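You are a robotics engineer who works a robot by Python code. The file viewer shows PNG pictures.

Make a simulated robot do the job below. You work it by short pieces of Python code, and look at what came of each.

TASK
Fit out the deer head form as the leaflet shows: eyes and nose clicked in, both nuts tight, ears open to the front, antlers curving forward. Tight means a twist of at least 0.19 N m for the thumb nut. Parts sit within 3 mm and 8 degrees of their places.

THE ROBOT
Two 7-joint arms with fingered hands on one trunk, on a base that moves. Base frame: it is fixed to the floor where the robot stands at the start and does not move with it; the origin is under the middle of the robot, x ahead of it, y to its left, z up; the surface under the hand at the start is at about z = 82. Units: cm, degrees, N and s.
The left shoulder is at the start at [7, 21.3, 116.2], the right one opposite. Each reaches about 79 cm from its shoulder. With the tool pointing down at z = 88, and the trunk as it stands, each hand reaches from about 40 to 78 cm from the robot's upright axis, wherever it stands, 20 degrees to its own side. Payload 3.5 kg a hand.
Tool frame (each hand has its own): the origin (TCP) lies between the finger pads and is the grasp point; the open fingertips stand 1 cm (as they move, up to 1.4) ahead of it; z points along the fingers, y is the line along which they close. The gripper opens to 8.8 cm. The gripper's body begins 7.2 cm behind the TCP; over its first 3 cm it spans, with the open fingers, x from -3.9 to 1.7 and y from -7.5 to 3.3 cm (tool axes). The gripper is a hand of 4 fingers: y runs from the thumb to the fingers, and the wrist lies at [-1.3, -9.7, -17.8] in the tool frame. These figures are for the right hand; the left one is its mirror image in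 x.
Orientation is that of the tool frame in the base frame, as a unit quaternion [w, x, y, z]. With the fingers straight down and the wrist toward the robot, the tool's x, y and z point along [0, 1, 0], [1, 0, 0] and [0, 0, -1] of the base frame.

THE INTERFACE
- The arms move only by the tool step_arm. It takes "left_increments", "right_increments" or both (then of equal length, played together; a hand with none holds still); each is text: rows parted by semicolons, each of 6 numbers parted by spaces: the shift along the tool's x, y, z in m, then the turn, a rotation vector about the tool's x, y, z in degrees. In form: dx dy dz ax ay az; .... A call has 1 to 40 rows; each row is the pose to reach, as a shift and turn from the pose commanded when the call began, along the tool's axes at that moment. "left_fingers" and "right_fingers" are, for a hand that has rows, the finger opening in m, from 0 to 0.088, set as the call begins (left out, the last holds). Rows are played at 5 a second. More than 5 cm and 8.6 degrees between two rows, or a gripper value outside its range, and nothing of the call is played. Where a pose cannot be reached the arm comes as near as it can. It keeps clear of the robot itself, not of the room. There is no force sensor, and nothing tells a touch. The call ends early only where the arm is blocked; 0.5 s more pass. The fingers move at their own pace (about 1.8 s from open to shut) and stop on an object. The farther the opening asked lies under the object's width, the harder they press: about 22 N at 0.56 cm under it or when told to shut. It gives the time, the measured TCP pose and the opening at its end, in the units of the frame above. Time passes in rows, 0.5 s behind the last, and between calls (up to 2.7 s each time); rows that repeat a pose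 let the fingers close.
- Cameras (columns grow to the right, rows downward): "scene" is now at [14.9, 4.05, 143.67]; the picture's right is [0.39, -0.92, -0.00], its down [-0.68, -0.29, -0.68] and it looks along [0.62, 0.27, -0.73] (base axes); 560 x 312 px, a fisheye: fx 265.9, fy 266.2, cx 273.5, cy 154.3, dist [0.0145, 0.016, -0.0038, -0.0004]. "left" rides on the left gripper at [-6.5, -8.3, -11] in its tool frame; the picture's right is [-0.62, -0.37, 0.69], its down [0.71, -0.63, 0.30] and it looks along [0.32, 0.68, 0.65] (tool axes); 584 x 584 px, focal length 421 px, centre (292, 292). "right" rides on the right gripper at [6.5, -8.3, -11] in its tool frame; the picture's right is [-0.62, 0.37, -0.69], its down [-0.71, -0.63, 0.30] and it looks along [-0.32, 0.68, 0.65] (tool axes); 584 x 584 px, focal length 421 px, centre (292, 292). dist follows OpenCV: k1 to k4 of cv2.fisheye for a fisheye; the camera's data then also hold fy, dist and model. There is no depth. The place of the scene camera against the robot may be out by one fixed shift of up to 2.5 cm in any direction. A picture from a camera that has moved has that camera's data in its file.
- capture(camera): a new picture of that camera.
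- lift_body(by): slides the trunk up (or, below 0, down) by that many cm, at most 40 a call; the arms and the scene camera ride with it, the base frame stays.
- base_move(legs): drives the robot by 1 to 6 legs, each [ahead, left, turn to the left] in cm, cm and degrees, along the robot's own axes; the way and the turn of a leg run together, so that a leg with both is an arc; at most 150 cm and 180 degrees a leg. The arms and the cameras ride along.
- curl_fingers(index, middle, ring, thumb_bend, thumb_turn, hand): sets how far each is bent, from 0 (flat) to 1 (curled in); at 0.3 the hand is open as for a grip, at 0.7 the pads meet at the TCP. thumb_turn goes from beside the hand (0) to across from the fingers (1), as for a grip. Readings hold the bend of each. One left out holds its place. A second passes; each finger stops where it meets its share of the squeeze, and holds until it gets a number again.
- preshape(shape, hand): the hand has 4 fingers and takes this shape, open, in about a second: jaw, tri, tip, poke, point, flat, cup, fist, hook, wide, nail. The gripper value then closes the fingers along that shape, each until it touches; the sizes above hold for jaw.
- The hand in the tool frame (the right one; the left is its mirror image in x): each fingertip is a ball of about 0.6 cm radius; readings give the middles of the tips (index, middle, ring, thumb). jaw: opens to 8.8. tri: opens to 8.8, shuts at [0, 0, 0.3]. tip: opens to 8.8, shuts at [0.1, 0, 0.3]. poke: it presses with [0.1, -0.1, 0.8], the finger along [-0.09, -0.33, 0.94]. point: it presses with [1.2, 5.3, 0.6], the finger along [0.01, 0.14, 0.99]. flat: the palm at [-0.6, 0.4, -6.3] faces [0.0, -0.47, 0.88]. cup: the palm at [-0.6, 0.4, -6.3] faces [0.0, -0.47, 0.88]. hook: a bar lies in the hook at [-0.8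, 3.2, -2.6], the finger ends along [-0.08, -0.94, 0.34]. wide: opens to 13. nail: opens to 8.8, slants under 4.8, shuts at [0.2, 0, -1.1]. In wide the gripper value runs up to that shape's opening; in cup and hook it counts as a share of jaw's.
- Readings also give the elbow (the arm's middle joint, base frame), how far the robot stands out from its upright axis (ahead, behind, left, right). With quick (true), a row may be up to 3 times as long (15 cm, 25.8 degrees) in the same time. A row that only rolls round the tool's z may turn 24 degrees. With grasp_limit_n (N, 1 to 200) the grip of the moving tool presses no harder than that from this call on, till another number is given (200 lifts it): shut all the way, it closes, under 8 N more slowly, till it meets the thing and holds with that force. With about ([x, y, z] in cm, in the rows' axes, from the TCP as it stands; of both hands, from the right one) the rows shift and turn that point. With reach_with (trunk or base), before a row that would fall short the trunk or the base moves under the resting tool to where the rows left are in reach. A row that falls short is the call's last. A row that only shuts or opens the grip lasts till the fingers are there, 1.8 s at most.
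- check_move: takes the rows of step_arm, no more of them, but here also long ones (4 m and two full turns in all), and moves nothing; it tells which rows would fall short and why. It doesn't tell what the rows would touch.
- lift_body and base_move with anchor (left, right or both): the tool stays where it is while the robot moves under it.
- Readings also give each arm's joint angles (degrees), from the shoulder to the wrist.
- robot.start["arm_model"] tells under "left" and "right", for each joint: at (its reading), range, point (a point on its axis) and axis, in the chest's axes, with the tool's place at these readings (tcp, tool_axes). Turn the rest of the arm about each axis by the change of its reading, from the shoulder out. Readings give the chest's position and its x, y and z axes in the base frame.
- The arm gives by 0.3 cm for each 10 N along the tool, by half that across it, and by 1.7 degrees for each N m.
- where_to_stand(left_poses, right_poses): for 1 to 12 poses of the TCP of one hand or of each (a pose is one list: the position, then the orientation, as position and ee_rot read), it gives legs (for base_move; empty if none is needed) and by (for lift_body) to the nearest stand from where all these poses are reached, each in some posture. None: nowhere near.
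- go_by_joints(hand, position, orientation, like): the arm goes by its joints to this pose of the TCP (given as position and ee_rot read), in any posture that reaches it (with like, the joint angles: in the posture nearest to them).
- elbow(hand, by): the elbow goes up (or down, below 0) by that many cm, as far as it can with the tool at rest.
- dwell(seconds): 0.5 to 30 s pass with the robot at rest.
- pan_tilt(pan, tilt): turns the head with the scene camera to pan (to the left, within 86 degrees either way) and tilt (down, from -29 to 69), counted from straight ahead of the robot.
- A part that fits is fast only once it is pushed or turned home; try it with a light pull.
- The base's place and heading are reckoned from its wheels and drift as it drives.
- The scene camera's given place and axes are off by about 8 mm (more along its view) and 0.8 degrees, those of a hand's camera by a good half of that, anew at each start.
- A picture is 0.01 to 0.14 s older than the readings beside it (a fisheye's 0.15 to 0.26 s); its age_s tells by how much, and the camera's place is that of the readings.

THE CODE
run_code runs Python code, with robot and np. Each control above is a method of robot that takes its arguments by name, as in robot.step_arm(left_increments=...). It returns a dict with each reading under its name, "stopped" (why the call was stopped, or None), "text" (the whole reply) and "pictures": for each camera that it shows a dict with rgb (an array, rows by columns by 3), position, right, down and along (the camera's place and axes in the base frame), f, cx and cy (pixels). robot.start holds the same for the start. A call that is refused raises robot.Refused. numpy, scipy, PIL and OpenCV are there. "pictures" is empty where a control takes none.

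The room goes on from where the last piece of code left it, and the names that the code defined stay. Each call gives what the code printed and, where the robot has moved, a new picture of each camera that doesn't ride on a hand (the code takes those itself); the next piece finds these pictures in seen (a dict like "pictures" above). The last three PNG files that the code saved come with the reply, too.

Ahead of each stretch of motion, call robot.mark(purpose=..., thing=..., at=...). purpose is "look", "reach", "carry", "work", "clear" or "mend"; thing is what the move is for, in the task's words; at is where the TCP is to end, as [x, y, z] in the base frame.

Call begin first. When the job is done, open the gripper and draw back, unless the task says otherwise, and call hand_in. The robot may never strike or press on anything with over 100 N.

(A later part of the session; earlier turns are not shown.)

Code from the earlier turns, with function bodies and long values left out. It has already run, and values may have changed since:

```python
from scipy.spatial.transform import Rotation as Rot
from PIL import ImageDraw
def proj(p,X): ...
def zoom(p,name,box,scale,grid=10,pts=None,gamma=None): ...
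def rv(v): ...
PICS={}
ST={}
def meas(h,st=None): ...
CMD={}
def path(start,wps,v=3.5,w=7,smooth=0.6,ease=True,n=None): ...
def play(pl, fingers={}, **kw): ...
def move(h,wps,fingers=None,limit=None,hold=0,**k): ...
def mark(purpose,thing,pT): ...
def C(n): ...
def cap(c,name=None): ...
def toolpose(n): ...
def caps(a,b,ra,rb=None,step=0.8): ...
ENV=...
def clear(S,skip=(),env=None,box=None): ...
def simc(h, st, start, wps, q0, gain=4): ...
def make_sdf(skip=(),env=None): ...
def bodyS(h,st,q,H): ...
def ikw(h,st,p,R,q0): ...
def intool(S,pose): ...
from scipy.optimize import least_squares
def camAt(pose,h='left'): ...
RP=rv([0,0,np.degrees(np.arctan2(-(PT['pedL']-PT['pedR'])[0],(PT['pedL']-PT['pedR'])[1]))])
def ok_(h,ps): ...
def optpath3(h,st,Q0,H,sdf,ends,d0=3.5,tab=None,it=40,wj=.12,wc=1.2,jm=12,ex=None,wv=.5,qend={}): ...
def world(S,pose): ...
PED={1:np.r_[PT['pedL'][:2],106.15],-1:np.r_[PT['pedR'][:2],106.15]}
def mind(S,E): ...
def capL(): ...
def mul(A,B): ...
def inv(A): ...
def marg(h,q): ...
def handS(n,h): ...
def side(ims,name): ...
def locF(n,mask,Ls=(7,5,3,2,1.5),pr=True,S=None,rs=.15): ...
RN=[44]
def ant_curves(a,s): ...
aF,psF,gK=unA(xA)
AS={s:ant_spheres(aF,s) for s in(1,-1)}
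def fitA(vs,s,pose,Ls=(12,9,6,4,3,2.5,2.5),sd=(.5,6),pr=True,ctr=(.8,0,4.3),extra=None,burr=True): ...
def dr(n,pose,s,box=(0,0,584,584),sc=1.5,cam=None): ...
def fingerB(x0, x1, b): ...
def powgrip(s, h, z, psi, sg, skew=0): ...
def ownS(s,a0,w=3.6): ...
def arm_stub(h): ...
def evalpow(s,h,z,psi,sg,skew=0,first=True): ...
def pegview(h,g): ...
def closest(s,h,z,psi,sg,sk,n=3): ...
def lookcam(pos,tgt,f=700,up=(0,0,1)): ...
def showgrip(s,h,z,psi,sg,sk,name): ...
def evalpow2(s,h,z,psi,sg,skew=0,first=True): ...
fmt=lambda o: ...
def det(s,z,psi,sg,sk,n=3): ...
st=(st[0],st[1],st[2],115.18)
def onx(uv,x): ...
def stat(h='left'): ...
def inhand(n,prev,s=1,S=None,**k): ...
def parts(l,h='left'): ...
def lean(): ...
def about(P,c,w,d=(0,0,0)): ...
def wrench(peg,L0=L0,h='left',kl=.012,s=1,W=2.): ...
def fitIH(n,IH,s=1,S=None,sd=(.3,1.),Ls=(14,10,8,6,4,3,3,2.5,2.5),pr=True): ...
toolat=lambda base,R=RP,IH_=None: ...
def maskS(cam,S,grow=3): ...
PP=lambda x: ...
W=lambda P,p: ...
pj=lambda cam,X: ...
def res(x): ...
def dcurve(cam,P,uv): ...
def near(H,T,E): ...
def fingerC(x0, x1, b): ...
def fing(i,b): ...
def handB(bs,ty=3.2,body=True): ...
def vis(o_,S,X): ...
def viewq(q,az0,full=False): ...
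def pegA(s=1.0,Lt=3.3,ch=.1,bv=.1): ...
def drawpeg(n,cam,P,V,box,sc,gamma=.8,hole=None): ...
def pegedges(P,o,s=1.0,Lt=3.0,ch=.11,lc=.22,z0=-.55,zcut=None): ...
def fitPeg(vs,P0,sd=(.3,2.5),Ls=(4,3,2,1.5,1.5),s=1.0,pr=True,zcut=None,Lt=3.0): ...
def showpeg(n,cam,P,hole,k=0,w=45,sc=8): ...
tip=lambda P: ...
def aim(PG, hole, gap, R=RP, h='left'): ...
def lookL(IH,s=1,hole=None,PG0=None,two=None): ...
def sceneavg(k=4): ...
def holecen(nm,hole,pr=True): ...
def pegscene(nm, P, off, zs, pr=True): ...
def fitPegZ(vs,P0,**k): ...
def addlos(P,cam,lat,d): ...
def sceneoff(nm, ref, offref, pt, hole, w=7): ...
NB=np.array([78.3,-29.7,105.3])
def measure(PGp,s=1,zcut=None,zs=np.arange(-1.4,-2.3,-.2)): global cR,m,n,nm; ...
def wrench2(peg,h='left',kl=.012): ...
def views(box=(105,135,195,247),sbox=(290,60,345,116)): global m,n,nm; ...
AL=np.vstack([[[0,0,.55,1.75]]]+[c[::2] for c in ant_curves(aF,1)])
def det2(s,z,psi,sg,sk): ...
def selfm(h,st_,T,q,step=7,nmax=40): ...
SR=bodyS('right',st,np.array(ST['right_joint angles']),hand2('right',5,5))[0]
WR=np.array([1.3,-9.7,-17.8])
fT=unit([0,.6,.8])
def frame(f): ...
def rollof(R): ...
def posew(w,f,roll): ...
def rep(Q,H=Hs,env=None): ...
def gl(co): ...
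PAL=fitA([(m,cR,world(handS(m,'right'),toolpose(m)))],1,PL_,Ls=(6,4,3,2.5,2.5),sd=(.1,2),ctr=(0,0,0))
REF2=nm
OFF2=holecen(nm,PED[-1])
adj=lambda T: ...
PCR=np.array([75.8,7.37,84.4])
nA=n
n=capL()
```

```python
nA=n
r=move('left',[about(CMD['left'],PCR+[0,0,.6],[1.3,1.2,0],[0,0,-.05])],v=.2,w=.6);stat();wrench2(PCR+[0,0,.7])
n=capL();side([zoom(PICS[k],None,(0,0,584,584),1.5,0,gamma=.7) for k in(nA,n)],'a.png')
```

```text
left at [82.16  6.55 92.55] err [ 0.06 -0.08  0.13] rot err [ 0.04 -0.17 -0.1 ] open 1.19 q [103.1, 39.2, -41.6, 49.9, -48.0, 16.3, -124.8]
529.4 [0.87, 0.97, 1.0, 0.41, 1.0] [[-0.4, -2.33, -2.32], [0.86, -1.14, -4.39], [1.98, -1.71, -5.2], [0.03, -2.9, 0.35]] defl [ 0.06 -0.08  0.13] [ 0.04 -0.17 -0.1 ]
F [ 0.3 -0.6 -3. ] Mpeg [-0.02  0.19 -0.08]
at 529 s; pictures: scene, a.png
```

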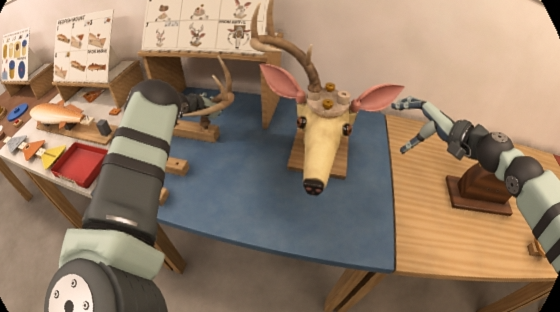

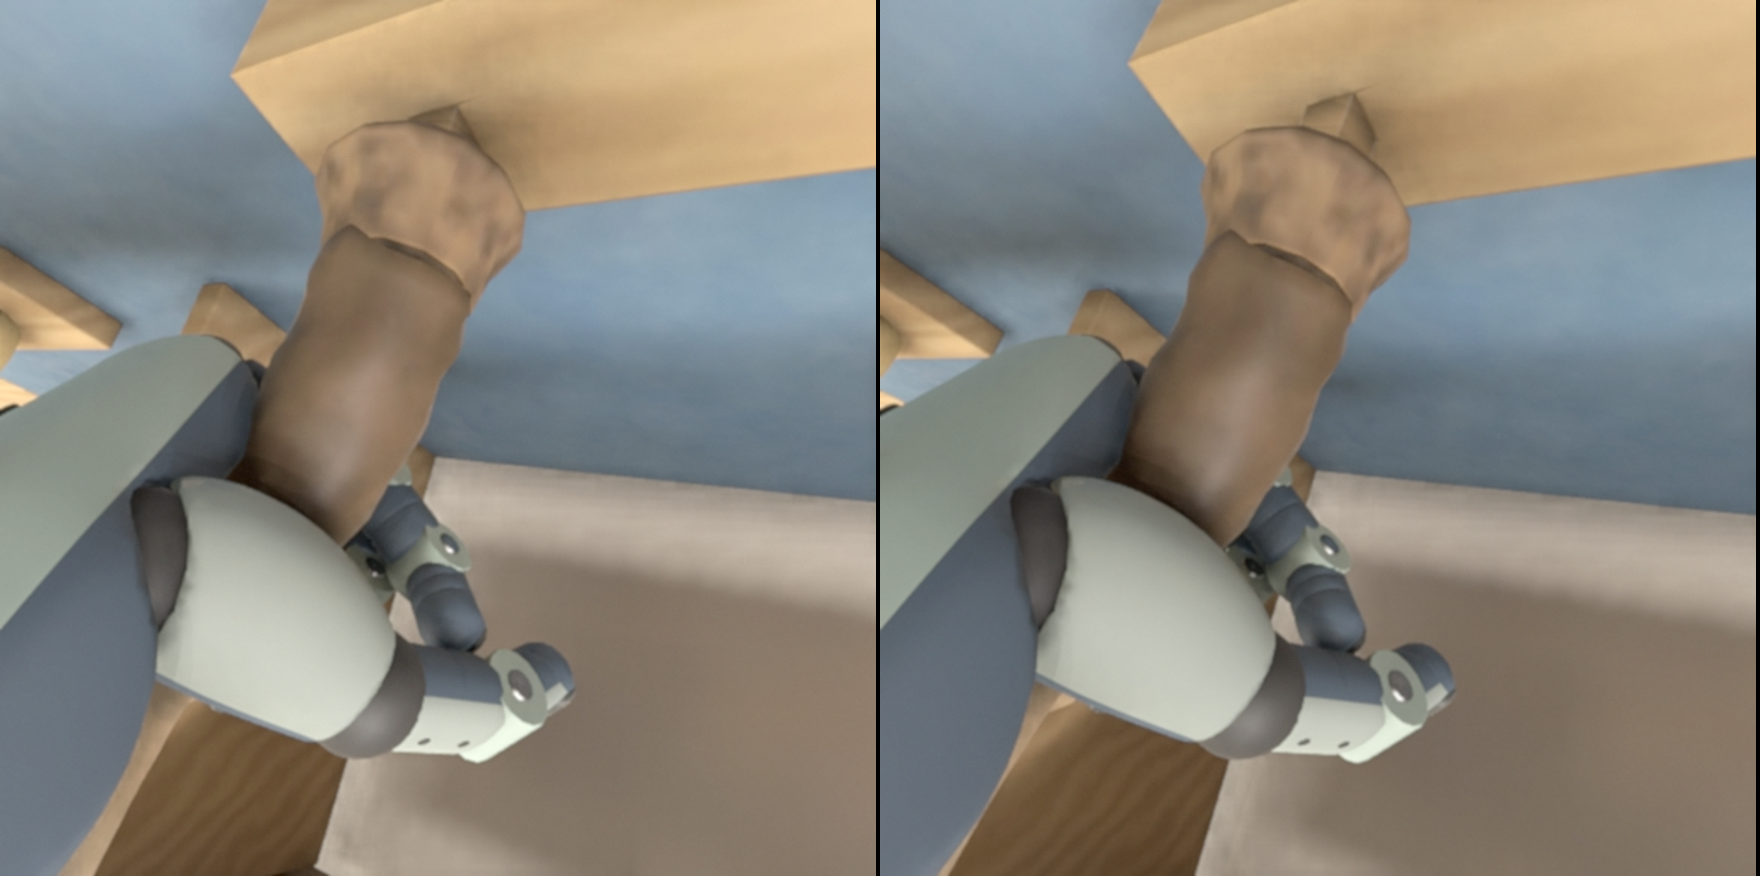

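```python
nA=n
r=move('left',[about(CMD['left'],PCR+[0,0,.8],[0,.5,0],[0,0,1.0])],v=.35,w=.6);stat();F,Mp=wrench2(PCR+[0,0,1.2])
n=capL();side([zoom(PICS[k],None,(0,0,584,584),1.5,0,gamma=.7) for k in(nA,n)],'a.png')
```

```text
left at [82.18  6.76 93.23] err [ 0.01  0.12 -0.13] rot err [ 0.16 -0.55 -0.27] open 1.28 q [104.5, 38.8, -42.8, 50.6, -48.4, 15.8, -124.8]
530.7 [0.87, 0.97, 1.0, 0.41, 1.0] [[-0.39, -2.34, -2.43], [0.7, -1.11, -4.33], [2.02, -1.71, -5.48], [0.03, -2.9, 0.35]] defl [ 0.01  0.12 -0.13] [ 0.16 -0.55 -0.27]
F [-0.3  0.7 -7.3] Mpeg [-0.01  0.17 -0.09]
at 531 s; pictures: scene, a.png
```

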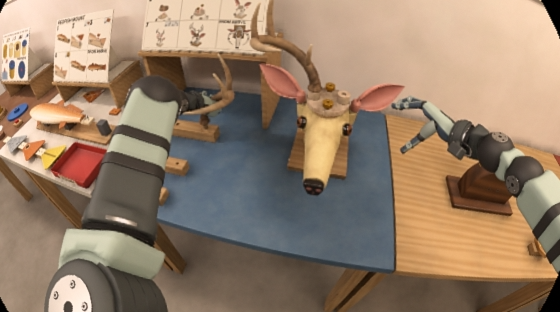

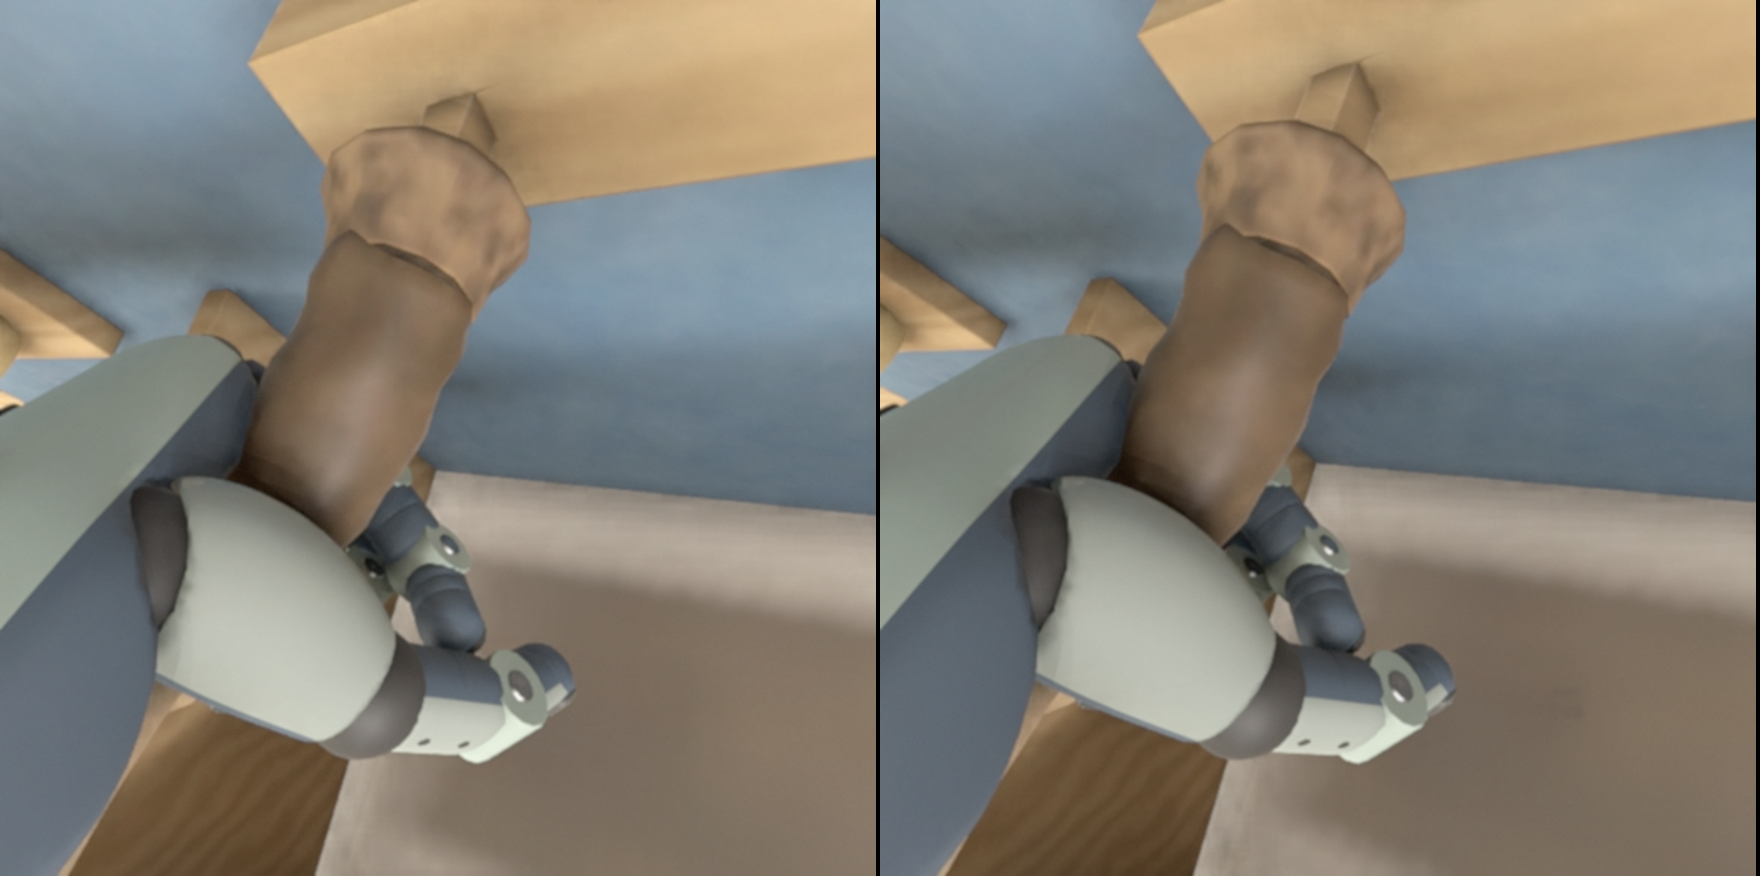

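```python
nA=n
T1=about(CMD['left'],PCR+[0,0,1.1],[-.5,.6,-.3],[0,0,.35]);r=move('left',[T1,about(T1,PCR,[0,0,0],[0,0,1.6])],v=.4,w=.8);stat();F,Mp=wrench2(PCR+[0,0,2.])
n=capL();side([zoom(PICS[k],None,(0,0,584,584),1.5,0,gamma=.7) for k in(nA,n)],'a.png')
```

```text
left at [82.26  6.85 95.2 ] err [ 0.01  0.18 -0.05] rot err [ 0.14 -0.14  0.06] open 1.65 q [107.4, 38.8, -44.9, 50.3, -49.9, 12.9, -123.6]
532.5 [0.89, 0.97, 1.0, 0.4, 1.0] [[-0.7, -2.46, -2.75], [0.7, -1.11, -4.33], [2.02, -1.71, -5.48], [-0.02, -2.95, 0.27]] defl [ 0.01  0.18 -0.05] [ 0.14 -0.14  0.06]
F [ 0.4 -0.9 -3.4] Mpeg [ 0.07  0.25 -0.  ]
at 533 s; pictures: scene, a.png
```

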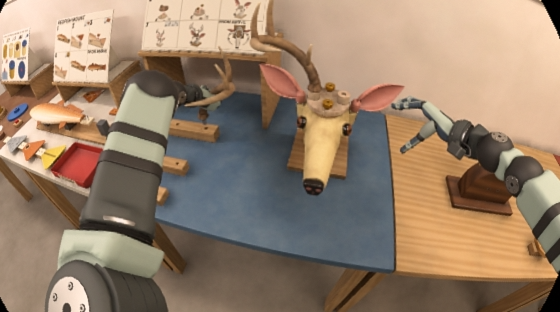

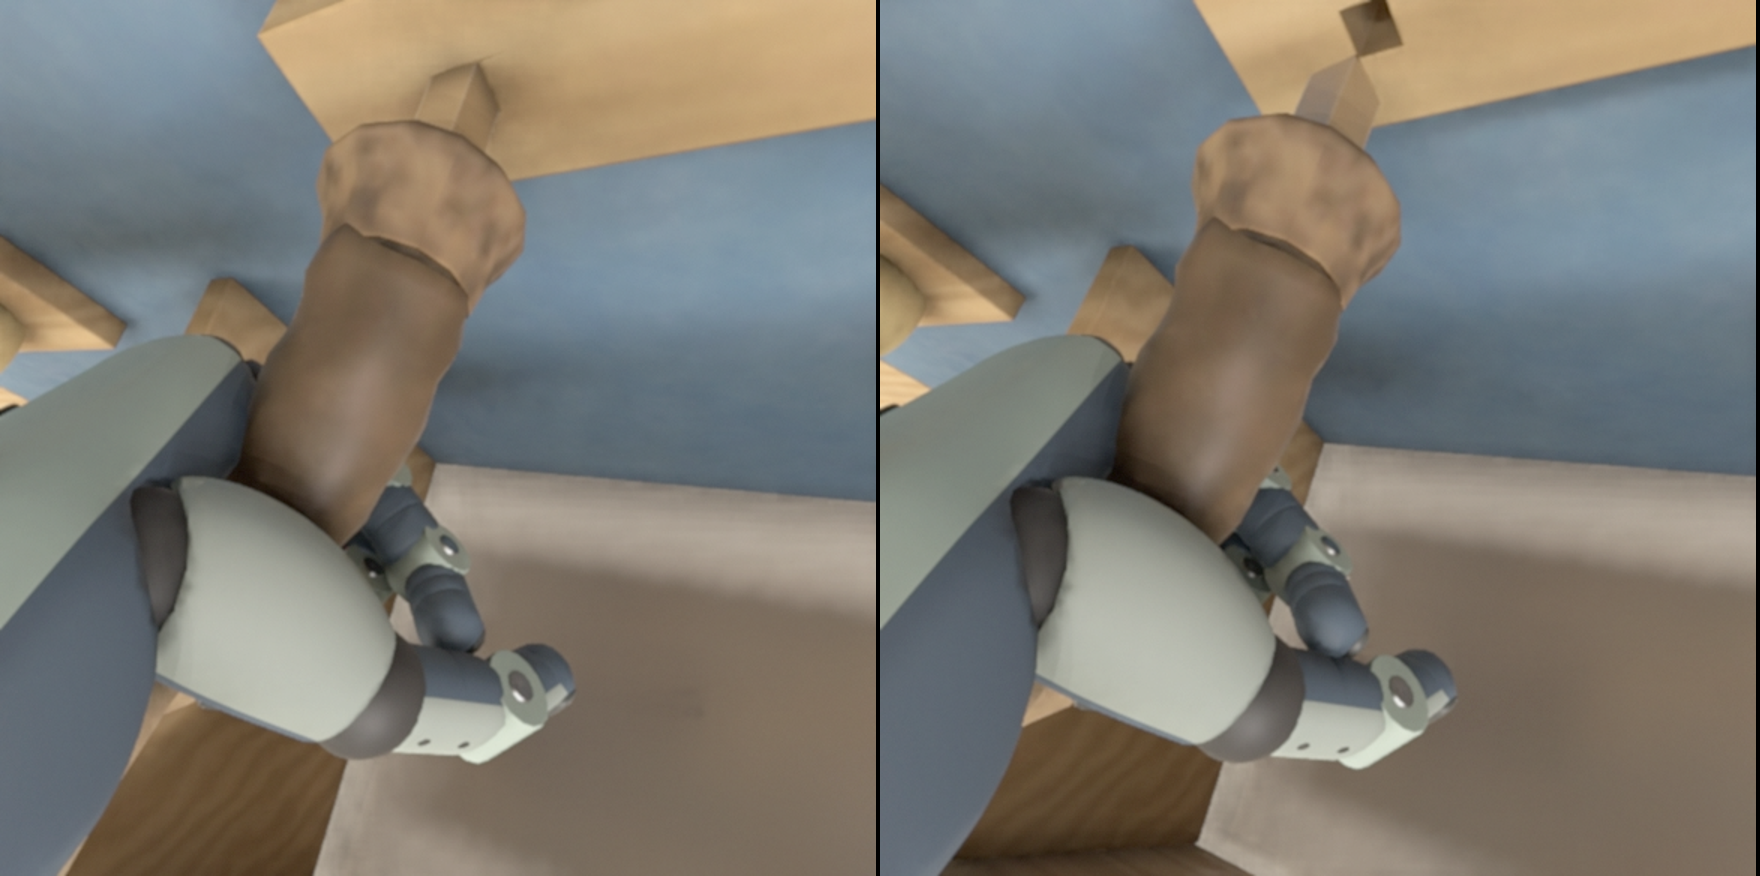

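```python
nA=n;n=capL();print(PICS[n]['st']['time'],PICS[n]['st']['left_bend'])
c0=camAt((np.zeros(3),np.eye(3)));HRa=np.vstack([handS('L183','left'),fing(0,.87),fing(1,.96),fing(2,1.)])
g0=powgrip(-1,'left',6.7,-5,-1,0)[:2];I0=inv(g0);ctr=I0[0]+I0[1]@[1.4,-2.9,6.7]
PPi=lambda x:(rv(x[3:])@(I0[0]-ctr)+ctr+x[:3],rv(x[3:])@I0[1])
def res(x):
    P=PPi(x);return np.r_[pj(c0,W(P,[0,0,.45]))-[277,125],pj(c0,W(P,[0,0,-2.8]))-[308,60],(pj(c0,W(P,[0,0,2.]))-[262,178])/3,x[:3]/.3,x[3:]/4]
s_=least_squares(res,np.zeros(6),x_scale=[.1]*3+[1]*3);print(s_.x.round(1),res(s_.x).round(1));I1=PPi(s_.x)
IHr=fitA([(n,c0,HRa)],-1,I1,Ls=(14,10,8,6,4,3,3,2.5,2.5),sd=(.4,4),ctr=(.5,-.5,3))
IPr=fitPeg([(n,c0)],IHr,Ls=(12,8,5,3,2,1.5),sd=(.3,4));print('peg in model',Rot.from_matrix(IHr[1].T@IPr[1]).as_rotvec()*57.3,IHr[1].T@(IPr[0]-IHr[0]))
for k,I in(('model',IHr),('peg',IPr)): Wp=mul(toolpose(n),I);print(k,Wp[0],Rot.from_matrix(Wp[1]@RP.T).as_rotvec()*57.3)
im=drawpeg(n,c0,IPr,pegA(1.,3.,.11,.02),(240,20,380,160),6.25);d=ImageDraw.Draw(im)
for e in (fitPeg.e[0]-[240,20]+.5)*6.25: d.ellipse([e[0]-1.5,e[1]-1.5,e[0]+1.5,e[1]+1.5],fill='lime')
side([dr(n,IHr,-1,cam=c0),im],'a.png')
```

```text
532.5 [0.89, 0.97, 1.0, 0.4, 1.0]
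[ 0.   0.2 -0.4  9.3  2.9 -5.1] [ 0.7  2.3 -0.5 -1.  -0.5 -3.8  0.2  0.8 -1.4  2.3  0.7 -1.3]
[48] med px [0.99] d [ 0.43 -1.25 -0.42 -1.12 -0.4   1.52] sd [0.03 0.05 0.03 2.3  1.83 1.41]
peg [[38, 20, 12]] med 0.21 d [-0.24 -0.01 -0.11 -2.93  3.28 -1.19  0.01] sd [0.03 0.23 0.12 0.65 1.18 1.93 0.02]
peg in model [-2.12 -0.3  -4.02] [-0.18  0.28 -0.13]
model [75.74  7.52 90.85] [-3.06 -4.11  7.86]
peg [75.53  7.76 90.69] [-5.   -4.7   3.77]
at 533 s; pictures: a.png
```

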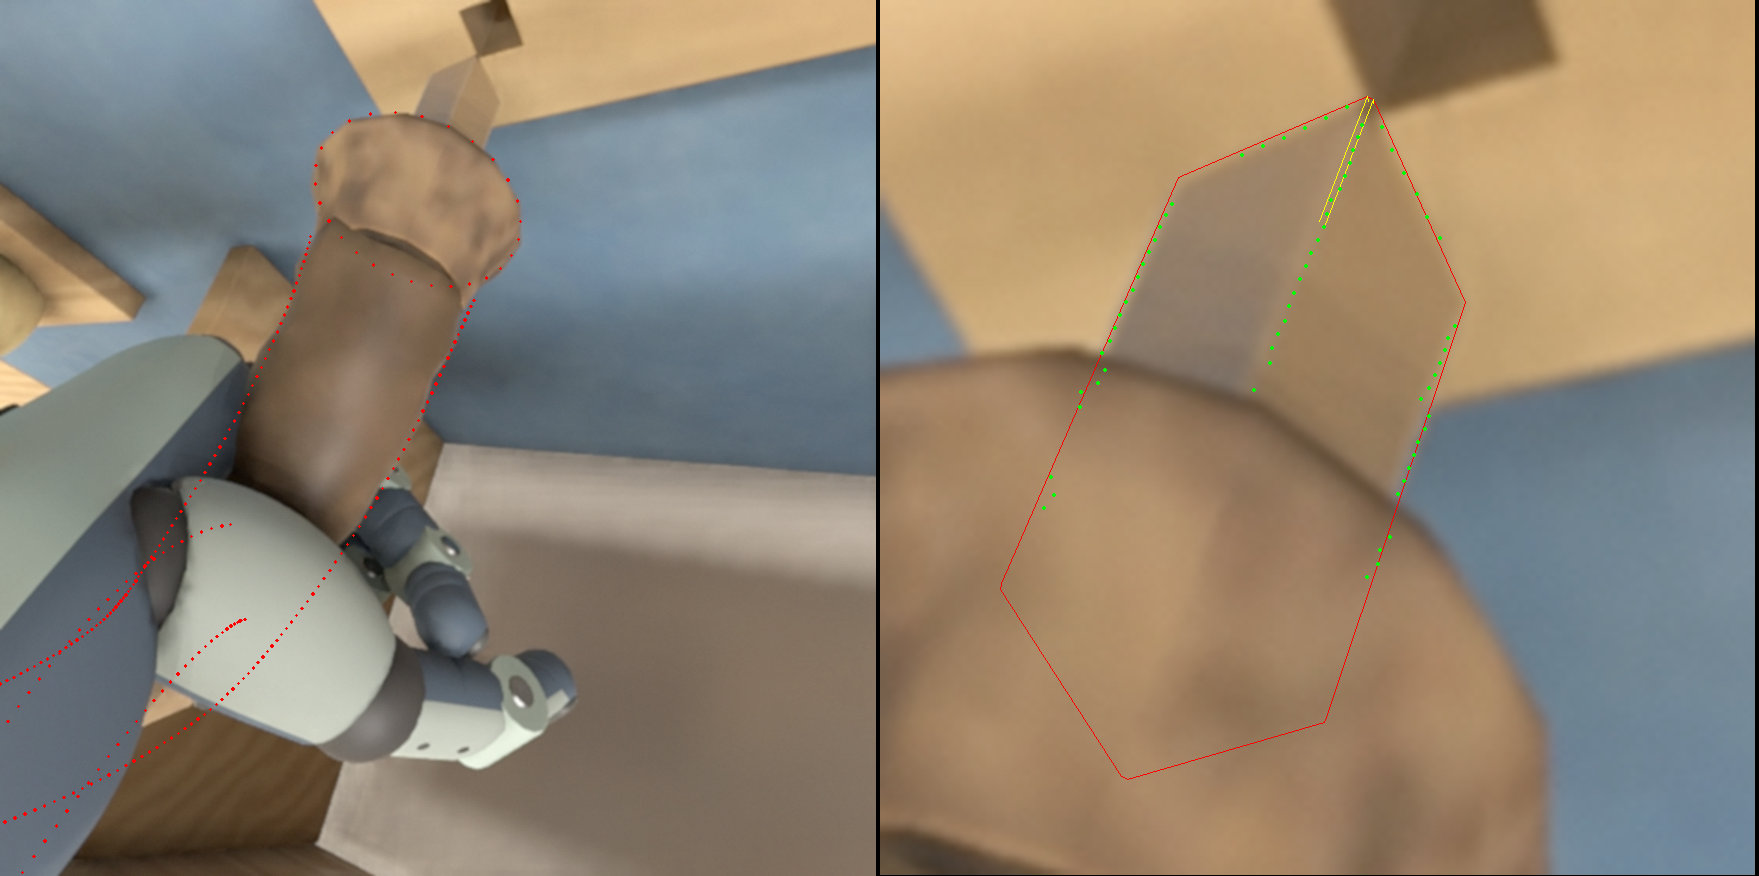

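```python
def pegedges(P,o,s=1.0,Lt=3.0,ch=.11,lc=.22,z0=-.55,zcut=None):
    h=s/2;ol=P[1].T@(o-P[0]);cs=np.array([[h,h],[-h,h],[-h,-h],[h,-h]]);fn=np.array([[0,1],[-1,0],[0,-1],[1,0]]);fv=fn@ol[:2]>h;X=[];T=[];K=[]
    for i in range(4):
        if fv[i] or fv[i-1]:
            zz=np.arange(z0,-Lt+lc+.1,-.09 if np.linalg.norm(ol)>20 else -.05);inner=fv[i] and fv[i-1]
            X+=[[*cs[i],z] for z in zz];T+=[[0,0,1]]*len(zz);K+=[1 if inner else 0]*len(zz)
        if fv[i]:
            top=(ol[2]+Lt)/(fn[i]@ol[:2]-h)>lc/ch*.45;k=1 if top else (h-ch)/h;a,b=cs[i]*k,cs[(i+1)%4]*k
            for t in np.linspace(.15,.85,6 if np.linalg.norm(ol)>20 else 12): X.append([*(a+t*(b-a)),-Lt+lc*top]);T.append([*(b-a),0]);K.append(2)
    X,T,K=np.array(X,float),np.array(T,float),np.array(K)
    t=(.3-X[:,2])/(ol[2]-X[:,2]);k=~((t>0)&(t<1)&(np.linalg.norm(X[:,:2]+t[:,None]*(ol[:2]-X[:,:2]),axis=1)<2.15))
    if zcut is not None: k&=(X@P[1].T+P[0])[:,2]>zcut
    return X[k],T[k],K[k]
nm=sceneavg(2);cs=C(nm);Pw=mul(toolpose(n),IHr)
SA_=bodyS('left',st,np.array(ST['left_joint angles']),handB([.89,.97,1.]))[0]
def drS(nm,P,s,box,sc):
    c=C(nm);im=zoom(PICS[nm],None,box,sc,0,gamma=.7);d=ImageDraw.Draw(im)
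    for cv in ant_curves(aF,s): d.line([tuple(u) for u in (proj(c,world(cv,P)[:,:3])-[box[0],box[1]]+.5)*sc],fill='lime')
    return im
side([drS(nm,Pw,-1,(160,45,260,135),9),drS(nm,PAL,1,(235,0,335,100),9)],'a.png')
```

```text
at 533 s; pictures: a.png
```

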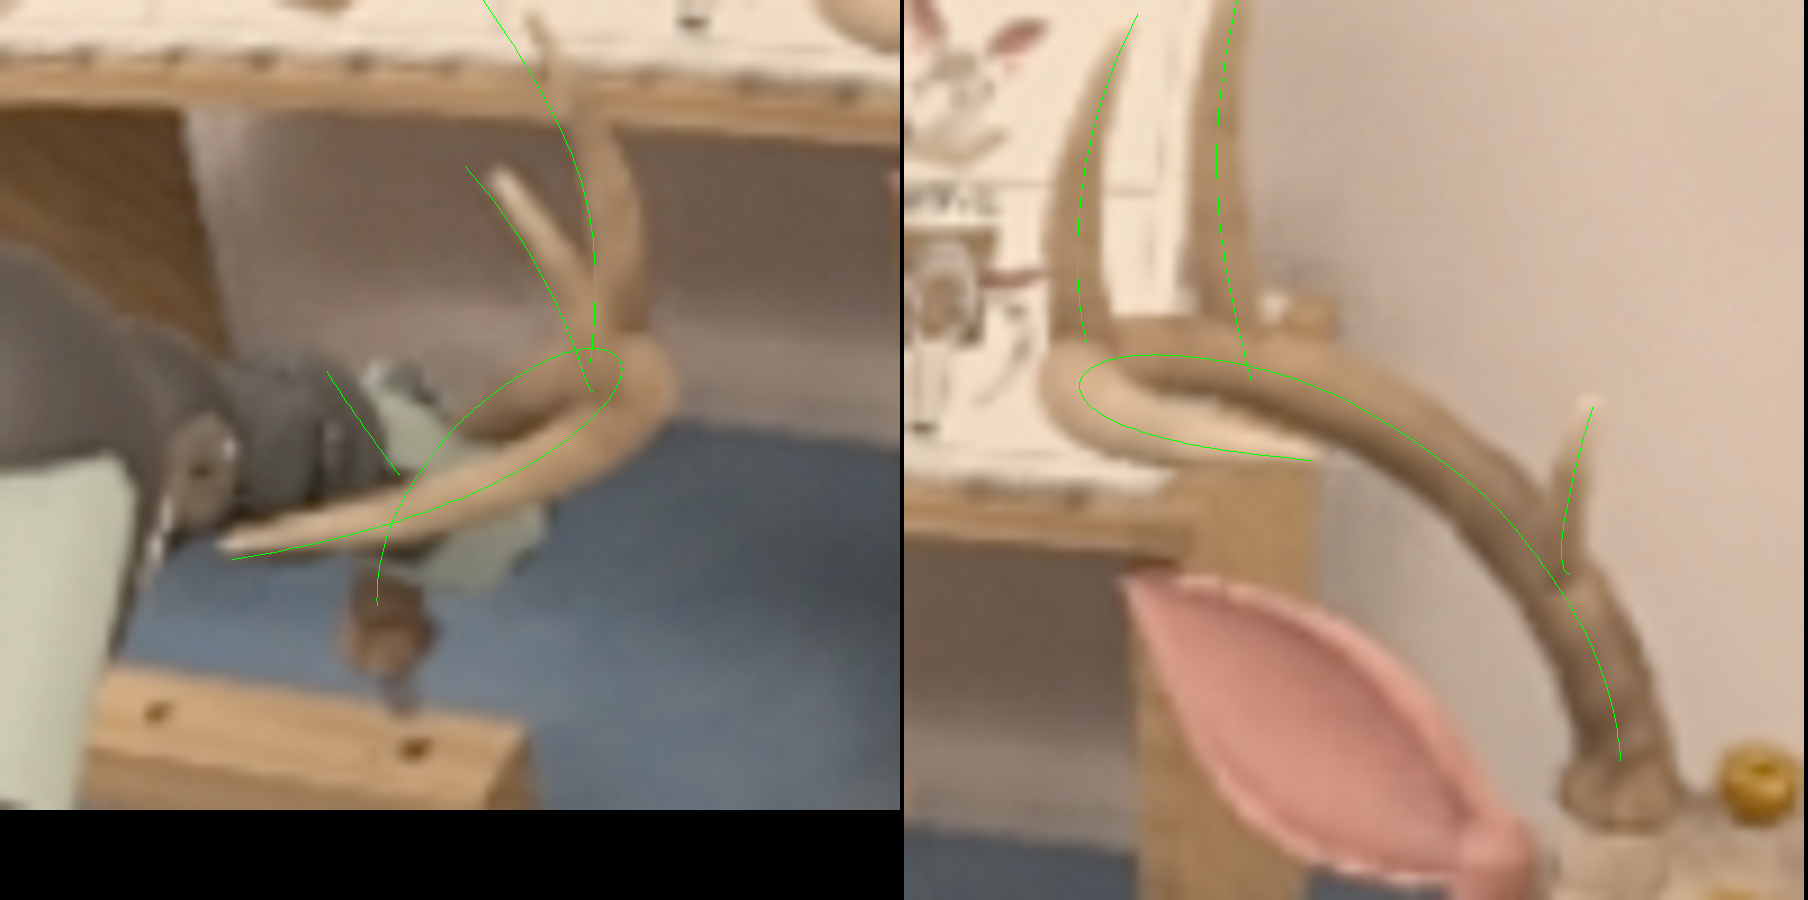

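```python
CsR=ant_curves(aF,-1);pts=[(CsR[0][-1,:3],(184.4,105.2)),(CsR[3][-4,:3],(214.9,64.3)),(CsR[2][-2,:3],(218.5,46.2)),(np.array([0,0,.45]),(202.3,115.6))]
def extra(I):
    P=mul(toolpose(n),I);return np.concatenate([(pj(cs,W(P,X))-u)/.35 for X,u in pts])
IHr=fitA([(n,c0,HRa)],-1,IHr,Ls=(6,4,3,3,2.5,2.5),sd=(.4,4),ctr=(.5,-.5,3),extra=extra);print(extra(IHr).round(1))
IPr=fitPeg([(n,c0)],IHr,Ls=(8,5,3,2,1.5),sd=(.15,1.5));print('peg in model',Rot.from_matrix(IHr[1].T@IPr[1]).as_rotvec()*57.3,IHr[1].T@(IPr[0]-IHr[0]))
for k,I in(('model',IHr),('peg',IPr)): Wp=mul(toolpose(n),I);print(k,Wp[0],Rot.from_matrix(Wp[1]@RP.T).as_rotvec()*57.3)
print(intool(world(CsR[0][10:60:6],IHr),(np.zeros(3),np.eye(3))).round(2).tolist(),world(CsR[1][::8],IHr).round(1).tolist())
IH=IHr;TFm=toolat(PED[-1]);print(TFm,TFm[1]@fT,TFm[0]+TFm[1]@WR)
HcR=handB([.89,.97,1.]);own=world(AS[-1],(PED[-1],RP));own=own[own[:,0]<70]
for q in selfm('left',st,TFm,[134,10,7,79,5,4,-127],step=25):
    S=bodyS('left',st,q,HcR)[0];print('   ',q.round(),'m',round(marg('left',q)),'antL %.1f'%mind(S[len(HcR):],ENV['antL']),'hand-antL %.1f'%mind(S[:len(HcR)],ENV['antL']),'own %.1f'%mind(S[len(HcR):],own),'elbow',S[-6,:3].round(),'wrist',S[len(HcR),:3].round())
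```

```text
[46] med px [0.98] d [ 0.03  0.16  0.08 -2.99  0.38  2.79] sd [0.01 0.05 0.03 0.3  0.18 0.26]
[ 0.3 -2.8  1.7  3.9 -2.9 -1.2 -0.7 -3.5]
peg [[17, 24, 24]] med 0.17 d [-0.12  0.03  0.   -0.99  1.18 -0.55 -0.04] sd [0.02 0.13 0.07 0.45 0.77 1.17 0.01]
peg in model [-0.79 -0.26 -1.4 ] [-0.04  0.1  -0.11]
model [75.72  7.52 90.78] [-1.27 -1.74  5.02]
peg [75.67  7.62 90.67] [-2.03 -2.06  3.61]
[[-3.48, 0.38, -5.5, 1.3], [-2.63, 0.01, -5.52, 1.28], [-1.68, -0.3, -5.55, 1.27], [-0.67, -0.5, -5.57, 1.26], [0.34, -0.6, -5.6, 1.26], [1.26, -0.64, -5.62, 1.25], [2.03, -0.65, -5.65, 1.23], [2.74, -0.62, -5.72, 1.21], [3.48, -0.55, -5.85, 1.2]] [[0.2, -1.2, -5.9, 0.7], [0.6, -1.5, -6.6, 0.7], [1.2, -2.2, -7.2, 0.7], [1.9, -3.2, -7.9, 0.6], [2.5, -4.3, -8.4, 0.5], [3.1, -5.2, -8.7, 0.3]]
(array([ 81.11, -34.68, 110.37]), array([[ 0.28,  0.01,  0.96],
       [-0.68, -0.71,  0.2 ],
       [ 0.68, -0.71, -0.19]])) [ 0.77 -0.26 -0.58] [ 64.3  -32.34 121.53]
    [124. -17. -40.  68. -28.  -2. -91.] m 6 antL 5.8 hand-antL 3.7 own 4.9 elbow [ 37. -30. 130.] wrist [ 64. -32. 121.]
    [ 129.  -10.  -24.   69.  -17.   -5. -103.] m 13 antL 5.4 hand-antL 3.7 own 4.9 elbow [ 37. -27. 132.] wrist [ 64. -32. 121.]
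    [ 132.   -2.   -9.   70.   -4.   -7. -116.] m 21 antL 5.1 hand-antL 3.7 own 4.8 elbow [ 38. -24. 133.] wrist [ 64. -32. 121.]
    [ 132.    6.    6.   70.    8.   -7. -129.] m 29 antL 4.9 hand-antL 3.7 own 4.7 elbow [ 39. -21. 133.] wrist [ 64. -32. 121.]
    [ 130.   14.   21.   69.   21.   -4. -141.] m 31 antL 4.3 hand-antL 3.7 own 4.7 elbow [ 41. -18. 132.] wrist [ 64. -32. 121.]
    [ 125.   21.   37.   67.   32.   -0. -154.] m 18 antL 3.5 hand-antL 3.7 own 4.8 elbow [ 42. -16. 130.] wrist [ 64. -32. 121.]
    [ 119.   26.   54.   65.   41.    6. -165.] m 7 antL 2.3 hand-antL 3.7 own 5.0 elbow [ 44. -14. 127.] wrist [ 64. -32. 121.]
at 533 s; pictures: none, as the robot has not moved
```

```python
ENV.pop('antR',None);ENV['antL']=world(AL,PAL);ENV2={**ENV,'R':SR[::2]}
HLr=np.vstack([HcR[::3],world(np.vstack([AS[-1][::3],AS[-1][-1:],caps([0,0,0],[0,0,-2.6],.7)]),IH)]);print(len(HLr))
cur=mul(meas('left'),IH);q0=np.array(ST['left_joint angles']);A0=toolat(cur[0]+[-.3,0,2],cur[1]);END=toolat(PED[-1]+[0,0,6.2])
def exu(k,q,p,R): Ra=R@IH[1];return np.r_[Ra[:2,2]*25,np.arctan2(Ra[1,0],Ra[0,0])*4]
OUT={}
for nm_,K in(('front',[(70,8,98),(60,6,104),(52,-4,108),(51,-18,109),(52,-31,110),(61,-36,112)]),('over',[(70,8,100),(62,6,115),(58,-5,127),(58,-19,130),(62,-32,126),(70,-35,117)])):
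    o=simc('left',st,A0,[toolat(b) for b in K]+[END],q0);Q0=np.array([ikw('left',st,*A0,q0)]+[q for q,e in o]);Q0=Q0[np.linspace(0,len(Q0)-1,16).round().astype(int)];print(nm_,'maxerr',max(e for q,e in o))
    sdfC=make_sdf(('antblk',),{**ENV2,'top':ENV['top'][np.linalg.norm(ENV['top'][:,:2]-PED[-1][:2],axis=1)>1.5]})
    Q=optpath3('left',st,Q0,HLr,sdfC,{0:(*A0,15,5),15:(*END,15,5)},d0=4.8,it=60,jm=14,ex=exu,wv=.3,qend={0:Q0[0]});OUT[nm_]=Q
    for q in Q:
        S,p,R=bodyS('left',st,q,HLr);c=clear(S,env=ENV2);k=min(c,key=c.get);P=mul((p,R),IH);print(q.round(),P[0].round(1),(Rot.from_matrix(P[1]).as_rotvec()*57.3).round(),k,round(c[k],1),S[-6,:3].round(),'self %.1f'%mind(S[len(HLr):],world(AS[-1][AS[-1][:,0]<-5],P)))
```

```text
80
front maxerr 2.027950347561969
[ 110.   38.  -47.   52.  -51.   11. -123.] [75.4  7.5 92.8] [-1. -2.  6.] antblk 3.8 [ 44.  -4. 121.] self 4.7
[ 121.   32.  -53.   70.  -56.   13. -134.] [71.4  6.1 95.1] [-0. -0.  4.] antblk 6.5 [ 43.  -6. 126.] self 4.7
[ 129.   27.  -58.   86.  -60.   13. -143.] [67.1  4.3 97.5] [-0.  0.  2.] antL 6.7 [ 41.  -8. 130.] self 4.9
[ 136.   21.  -61.  101.  -62.   13. -151.] [62.9  2.1 99.7] [-0.  0.  1.] antL 5.1 [ 39. -10. 134.] self 5.1
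[ 143.   15.  -64.  113.  -64.   13. -156.] [ 59.2  -0.7 101.6] [-0.  0.  0.] antL 4.3 [ 37. -12. 137.] self 5.2
[ 148.    9.  -63.  123.  -64.   13. -159.] [ 56.3  -4.  103.1] [-1.  0. -1.] antL 4.1 [ 34. -14. 139.] self 5.2
[ 151.    3.  -60.  130.  -61.   13. -159.] [ 54.7  -7.9 104.2] [-1.  0. -3.] antL 3.9 [ 32. -17. 140.] self 5.2
[ 154.   -3.  -53.  132.  -57.   14. -156.] [ 54.5 -12.  104.9] [-0.  0. -5.] antL 4.1 [ 30. -19. 141.] self 5.2
[ 156.   -7.  -45.  131.  -51.   16. -149.] [ 55.2 -16.3 105.3] [ 0.  0. -8.] antL 6.4 [ 29. -21. 141.] self 5.2
[ 157.   -9.  -35.  127.  -43.   17. -141.] [ 56.5 -20.5 105.6] [ 0.  0. -9.] antL 5.3 [ 28. -22. 141.] self 5.1
[ 157.   -9.  -26.  122.  -33.   15. -133.] [ 58.3 -24.5 106.1] [-0.  0. -9.] antL 4.1 [ 28. -23. 141.] self 5.0
[ 156.   -8.  -17.  114.  -23.   11. -127.] [ 60.5 -28.2 107.2] [-0. -0. -9.] form 4.3 [ 28. -23. 141.] self 4.9
[ 154.   -5.  -10.  105.  -14.    5. -123.] [ 63.1 -31.2 108.7] [-0.  0. -7.] antL 4.1 [ 30. -22. 140.] self 4.8
[ 150.   -2.   -3.   94.   -4.   -2. -122.] [ 66.2 -33.1 110.4] [-0.  0. -5.] top 4.0 [ 32. -22. 139.] self 4.8
[ 144.    3.    2.   80.    4.  -10. -125.] [ 70.1 -33.8 111.9] [-0.  1. -2.] top 3.8 [ 35. -21. 138.] self 4.8
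[ 136.    6.    8.   65.   11.  -16. -131.] [ 74.5 -33.4 112.5] [0. 0. 1.] top 2.5 [ 38. -20. 134.] self 4.6
over maxerr 0.011990033335871932
[ 110.   38.  -47.   52.  -51.   12. -123.] [75.4  7.5 92.8] [-1. -2.  6.] antblk 3.8 [ 44.  -4. 121.] self 4.7
[ 120.   33.  -55.   61.  -56.    9. -126.] [73.1  6.9 97.4] [-1.  0.  4.] shelf 3.9 [ 43.  -6. 125.] self 4.3
[ 128.   28.  -62.   69.  -61.    6. -128.] [ 71.    6.  102.8] [-0.  1.  3.] shelf 4.4 [ 42.  -7. 130.] self 3.8
[ 136.   22.  -67.   75.  -65.    3. -128.] [ 69.    4.5 108.4] [-0.  0.  1.] antL 4.7 [ 39.  -9. 133.] self 3.3
[ 142.   16.  -71.   79.  -68.   -1. -126.] [ 67.1   2.4 113.9] [-0.  0.  1.] antL 4.3 [ 37. -11. 137.] self 2.8
[ 148.    9.  -72.   81.  -69.   -6. -122.] [ 65.2  -0.4 119.1] [-0.  0.  0.] antL 4.6 [ 34. -14. 139.] self 2.7
[ 152.    3.  -73.   81.  -70.  -10. -116.] [ 63.6  -3.8 123.7] [-0.  0.  0.] antL 4.8 [ 32. -16. 141.] self 2.9
[ 155.   -3.  -71.   81.  -71.  -14. -110.] [ 62.2  -7.5 127.4] [0. 0. 0.] antL 4.6 [ 29. -18. 142.] self 3.5
[ 157.   -7.  -69.   78.  -70.  -17. -104.] [ 61.2 -11.4 130. ] [ 0.  0. -1.] antL 4.3 [ 28. -20. 142.] self 4.2
[158.  -9. -64.  76. -69. -20. -99.] [ 61.1 -15.3 131.4] [ 0.  1. -2.] antL 4.1 [ 27. -21. 142.] self 4.8
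[157. -10. -58.  73. -65. -21. -97.] [ 62.3 -19.  131.2] [-0.  1. -3.] antL 4.2 [ 27. -22. 142.] self 5.2
[155. -10. -52.  71. -59. -21. -97.] [ 64.6 -22.3 129.6] [-0.  1. -4.] antL 5.3 [ 28. -22. 141.] self 5.2
[151. -10. -45.  70. -51. -20. -98.] [ 67.2 -25.3 126.7] [-0.  1. -4.] antL 6.5 [ 30. -23. 140.] self 5.1
[146. -10. -39.  68. -41. -19. -99.] [ 69.9 -28.2 122.8] [-0.  1. -3.] antL 4.3 [ 32. -24. 138.] self 5.1
[ 140.  -10.  -33.   66.  -32.  -17. -100.] [ 72.4 -30.9 117.9] [-0.  1. -1.] antL 4.4 [ 34. -25. 136.] self 5.1
[ 133.  -10.  -27.   64.  -21.  -14. -101.] [ 74.5 -33.4 112.5] [0. 0. 1.] top 2.5 [ 36. -27. 133.] self 5.0
at 533 s; pictures: none, as the robot has not moved
```

```python
poses=[bodyS('left',st,q,HLr[:1])[1:] for q in OUT['front']]
off_=CMD['left'][0]-meas('left')[0];ps=path(CMD['left'],poses,v=2.6,w=5,smooth=.4);print(len(ps));ok_('left',ps)
o=simc('left',st,meas('left'),poses,q0);print(max(e for q,e in o),min(min(clear(bodyS('left',st,q,HLr)[0],skip=('antblk','top'),env=ENV2).values()) for q,e in o))
nA=n;mark('carry','right antler',ps[-1][0])
r=play({'left':ps},{'left':None});stat();print(lean())
n,m,cR=lookL(IH,-1);print(n,m)
side([dr(n,IH,-1,cam=c0),zoom(PICS[m],None,(0,0,584,584),1.5,0,gamma=.85)],'a.png')
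```

```text
29
0.011176887638264934 2.544342534125858
left at [ 80.95 -34.88 116.77] err [-0.15 -0.19  0.03] rot err [ 0.16 -0.19 -0.21] open 2.0 q [136.4, -6.4, -18.3, 66.6, -13.9, -14.8, -108.5]
538.9 [0.91, 0.97, 1.0, 0.4, 1.0] [[-1.08, -2.81, -3.09], [0.71, -1.13, -4.53], [2.02, -1.71, -5.48], [-0.02, -2.95, 0.27]] defl [-0.15 -0.19  0.03] [ 0.16 -0.19 -0.21]
[ 0.25 -0.09]
R68 [21 36 36 26 40 28] med [0.17, 0.57, 0.4, 0.38, 0.29, 0.3] shift [-0.21 -0.17 -0.06  0.4   0.06 -0.16] sd [0.06 0.04 0.03]
L194 R68
at 539 s; pictures: scene, a.png
```

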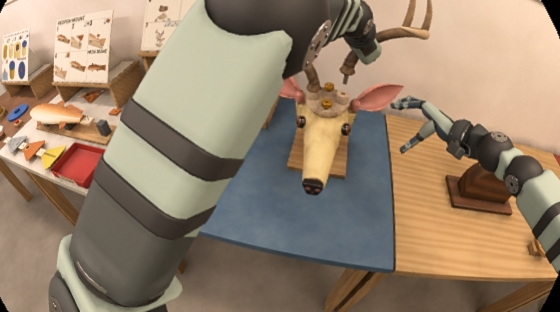

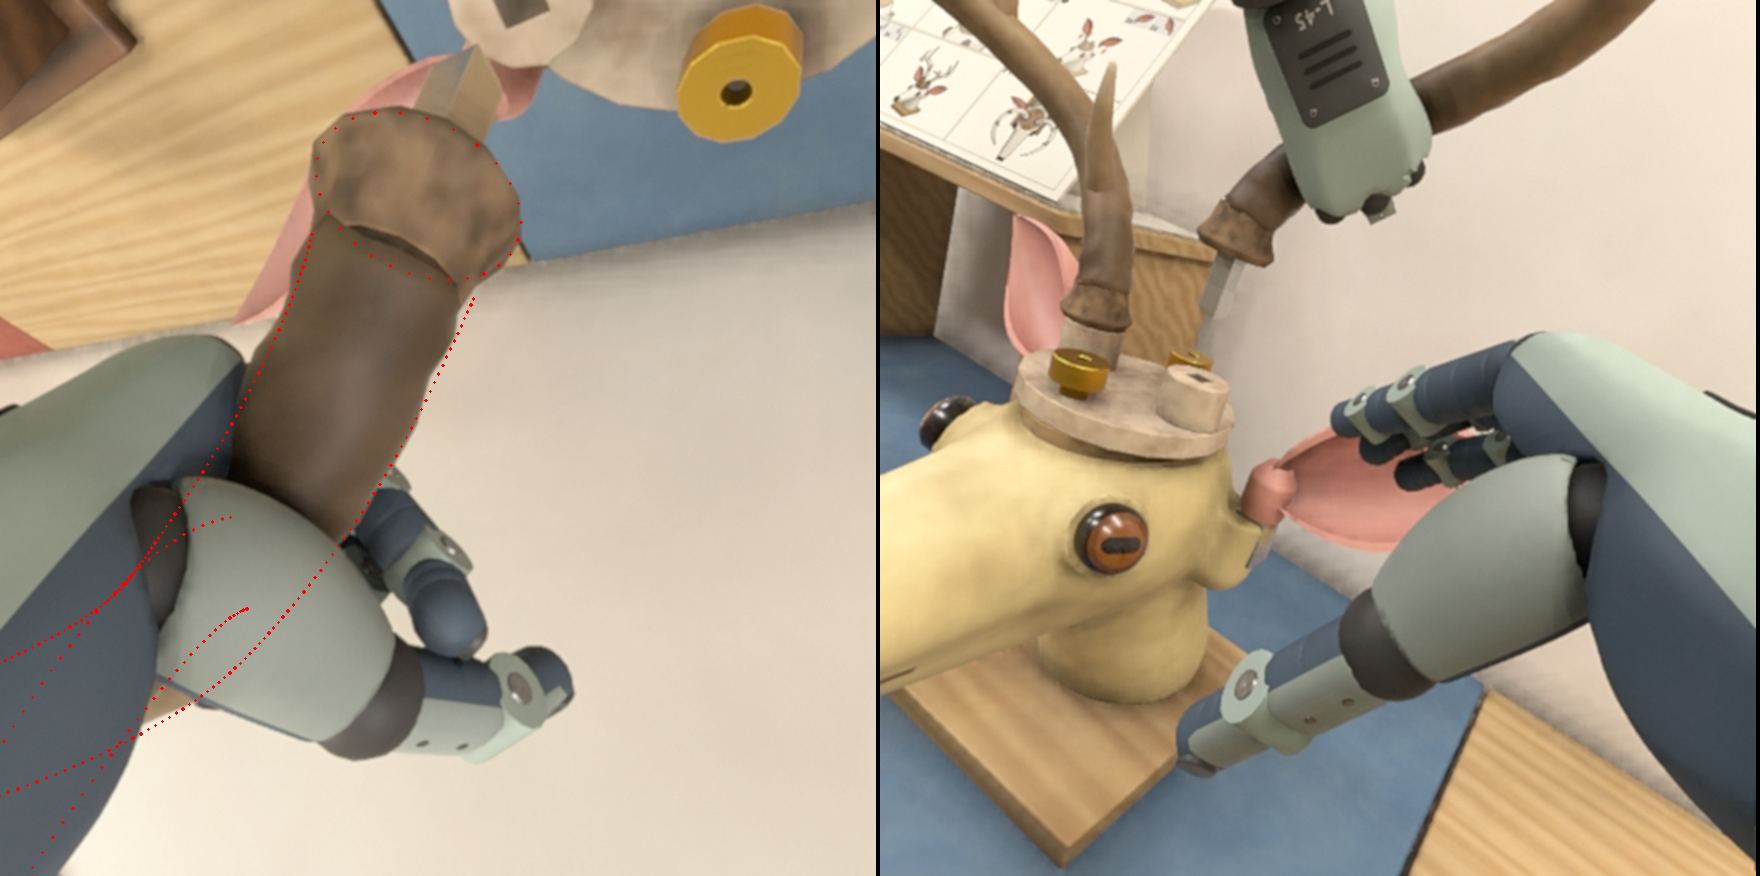

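```python
def look2(PGp,zcut=None,Ls=(6,4,3,2,1.5,1.5),new=True):
    global n,m,cR,cLf
    if new: n=capL();RN[0]+=1;m='R%d'%RN[0];cap('right',m)
    tp=toolpose(n);ant=np.vstack([world(AS[-1][:10],mul(tp,IH)),world(caps([0,0,0],[0,0,-2.6],.72),PGp),world(AS[1][:6],PAL)])
    lr=locF(m,maskS(C(m),np.vstack([world(handS(m,'right'),toolpose(m)),world(HcR,tp),ant]),2));cR=camAt(lr,'right')
    ll=locF(n,maskS(C(n),np.vstack([world(HRa,tp),ant]),4),Ls=(12,9,7,5,3,2,1.5));cLf=camAt(ll)
    P=fitPeg([(n,cLf),(m,cR)],mul(ll,IPr),Ls=Ls,zcut=zcut,sd=(.3,2.5));print(n,m,'tip',(tip(P)-PED[-1]).round(2),'rot',(Rot.from_matrix(P[1]@RP.T).as_rotvec()*57.3).round(1))
    u=pj(cLf,P[0]+P[1]@[0,0,-3.3]);box=(int(u[0]-75),max(int(u[1]-75),0),int(u[0]+75),max(int(u[1]-75),0)+150);im=drawpeg(n,cLf,P,pegA(1.,3.,.11,.02),box,6,hole=PED[-1]);d=ImageDraw.Draw(im)
    for e in (fitPeg.e[0]-[box[0],box[1]]+.5)*6: d.ellipse([e[0]-1.5,e[1]-1.5,e[0]+1.5,e[1]+1.5],fill='lime')
    side([im,showpeg(m,cR,P,PED[-1],1)],'a.png');return P,ll
PG,ll=look2(mul(toolpose(n),IPr),new=False,Ls=(9,6,4,3,2,1.5,1.5))
lat,o_=pegscene((nm:=sceneavg()),PG,sceneoff(nm,REF2,OFF2,NB,PED[-1],6),np.arange(-1.4,-2.7,-.2))
```

```text
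R68 [21 36 36 12 20 28] med [0.2, 0.59, 0.14, 0.2, 0.22, 0.25] shift [-0.17 -0.16  0.05 -0.19  0.11  0.06] sd [0.06 0.05 0.03]
L194 [15  0  0  8  7  0] med [0.04, None, None, 0.27, 0.01, None] shift [-0.11 -0.06 -0.11 -0.03 -0.09 -0.06] sd [0.03 0.05 0.06]
peg [[28, 28, 24], [47, 24, 11]] med 0.26 d [-0.14  0.14 -0.02  3.69  0.57  5.59 -0.02] sd [0.01 0.01 0.01 0.42 0.39 0.35 0.  ]
L194 R68 tip [-0.48  0.1   3.14] rot [3.1 0.2 3.9]
patch shift [-0.05  0.23] rms 7.5
[[-1.4, -0.05, 0.49, 2.99], [-1.6, -0.03, 0.48, 1.29], [-1.8, -0.02, 0.49, 2.69], [-2.0, -0.02, 0.51, 2.85], [-2.2, -0.03, 0.51, 2.41], [-2.4, -0.04, 0.49, 2.5], [-2.6, -0.05, 0.45, 1.65]]
at 539 s; pictures: a.png
```

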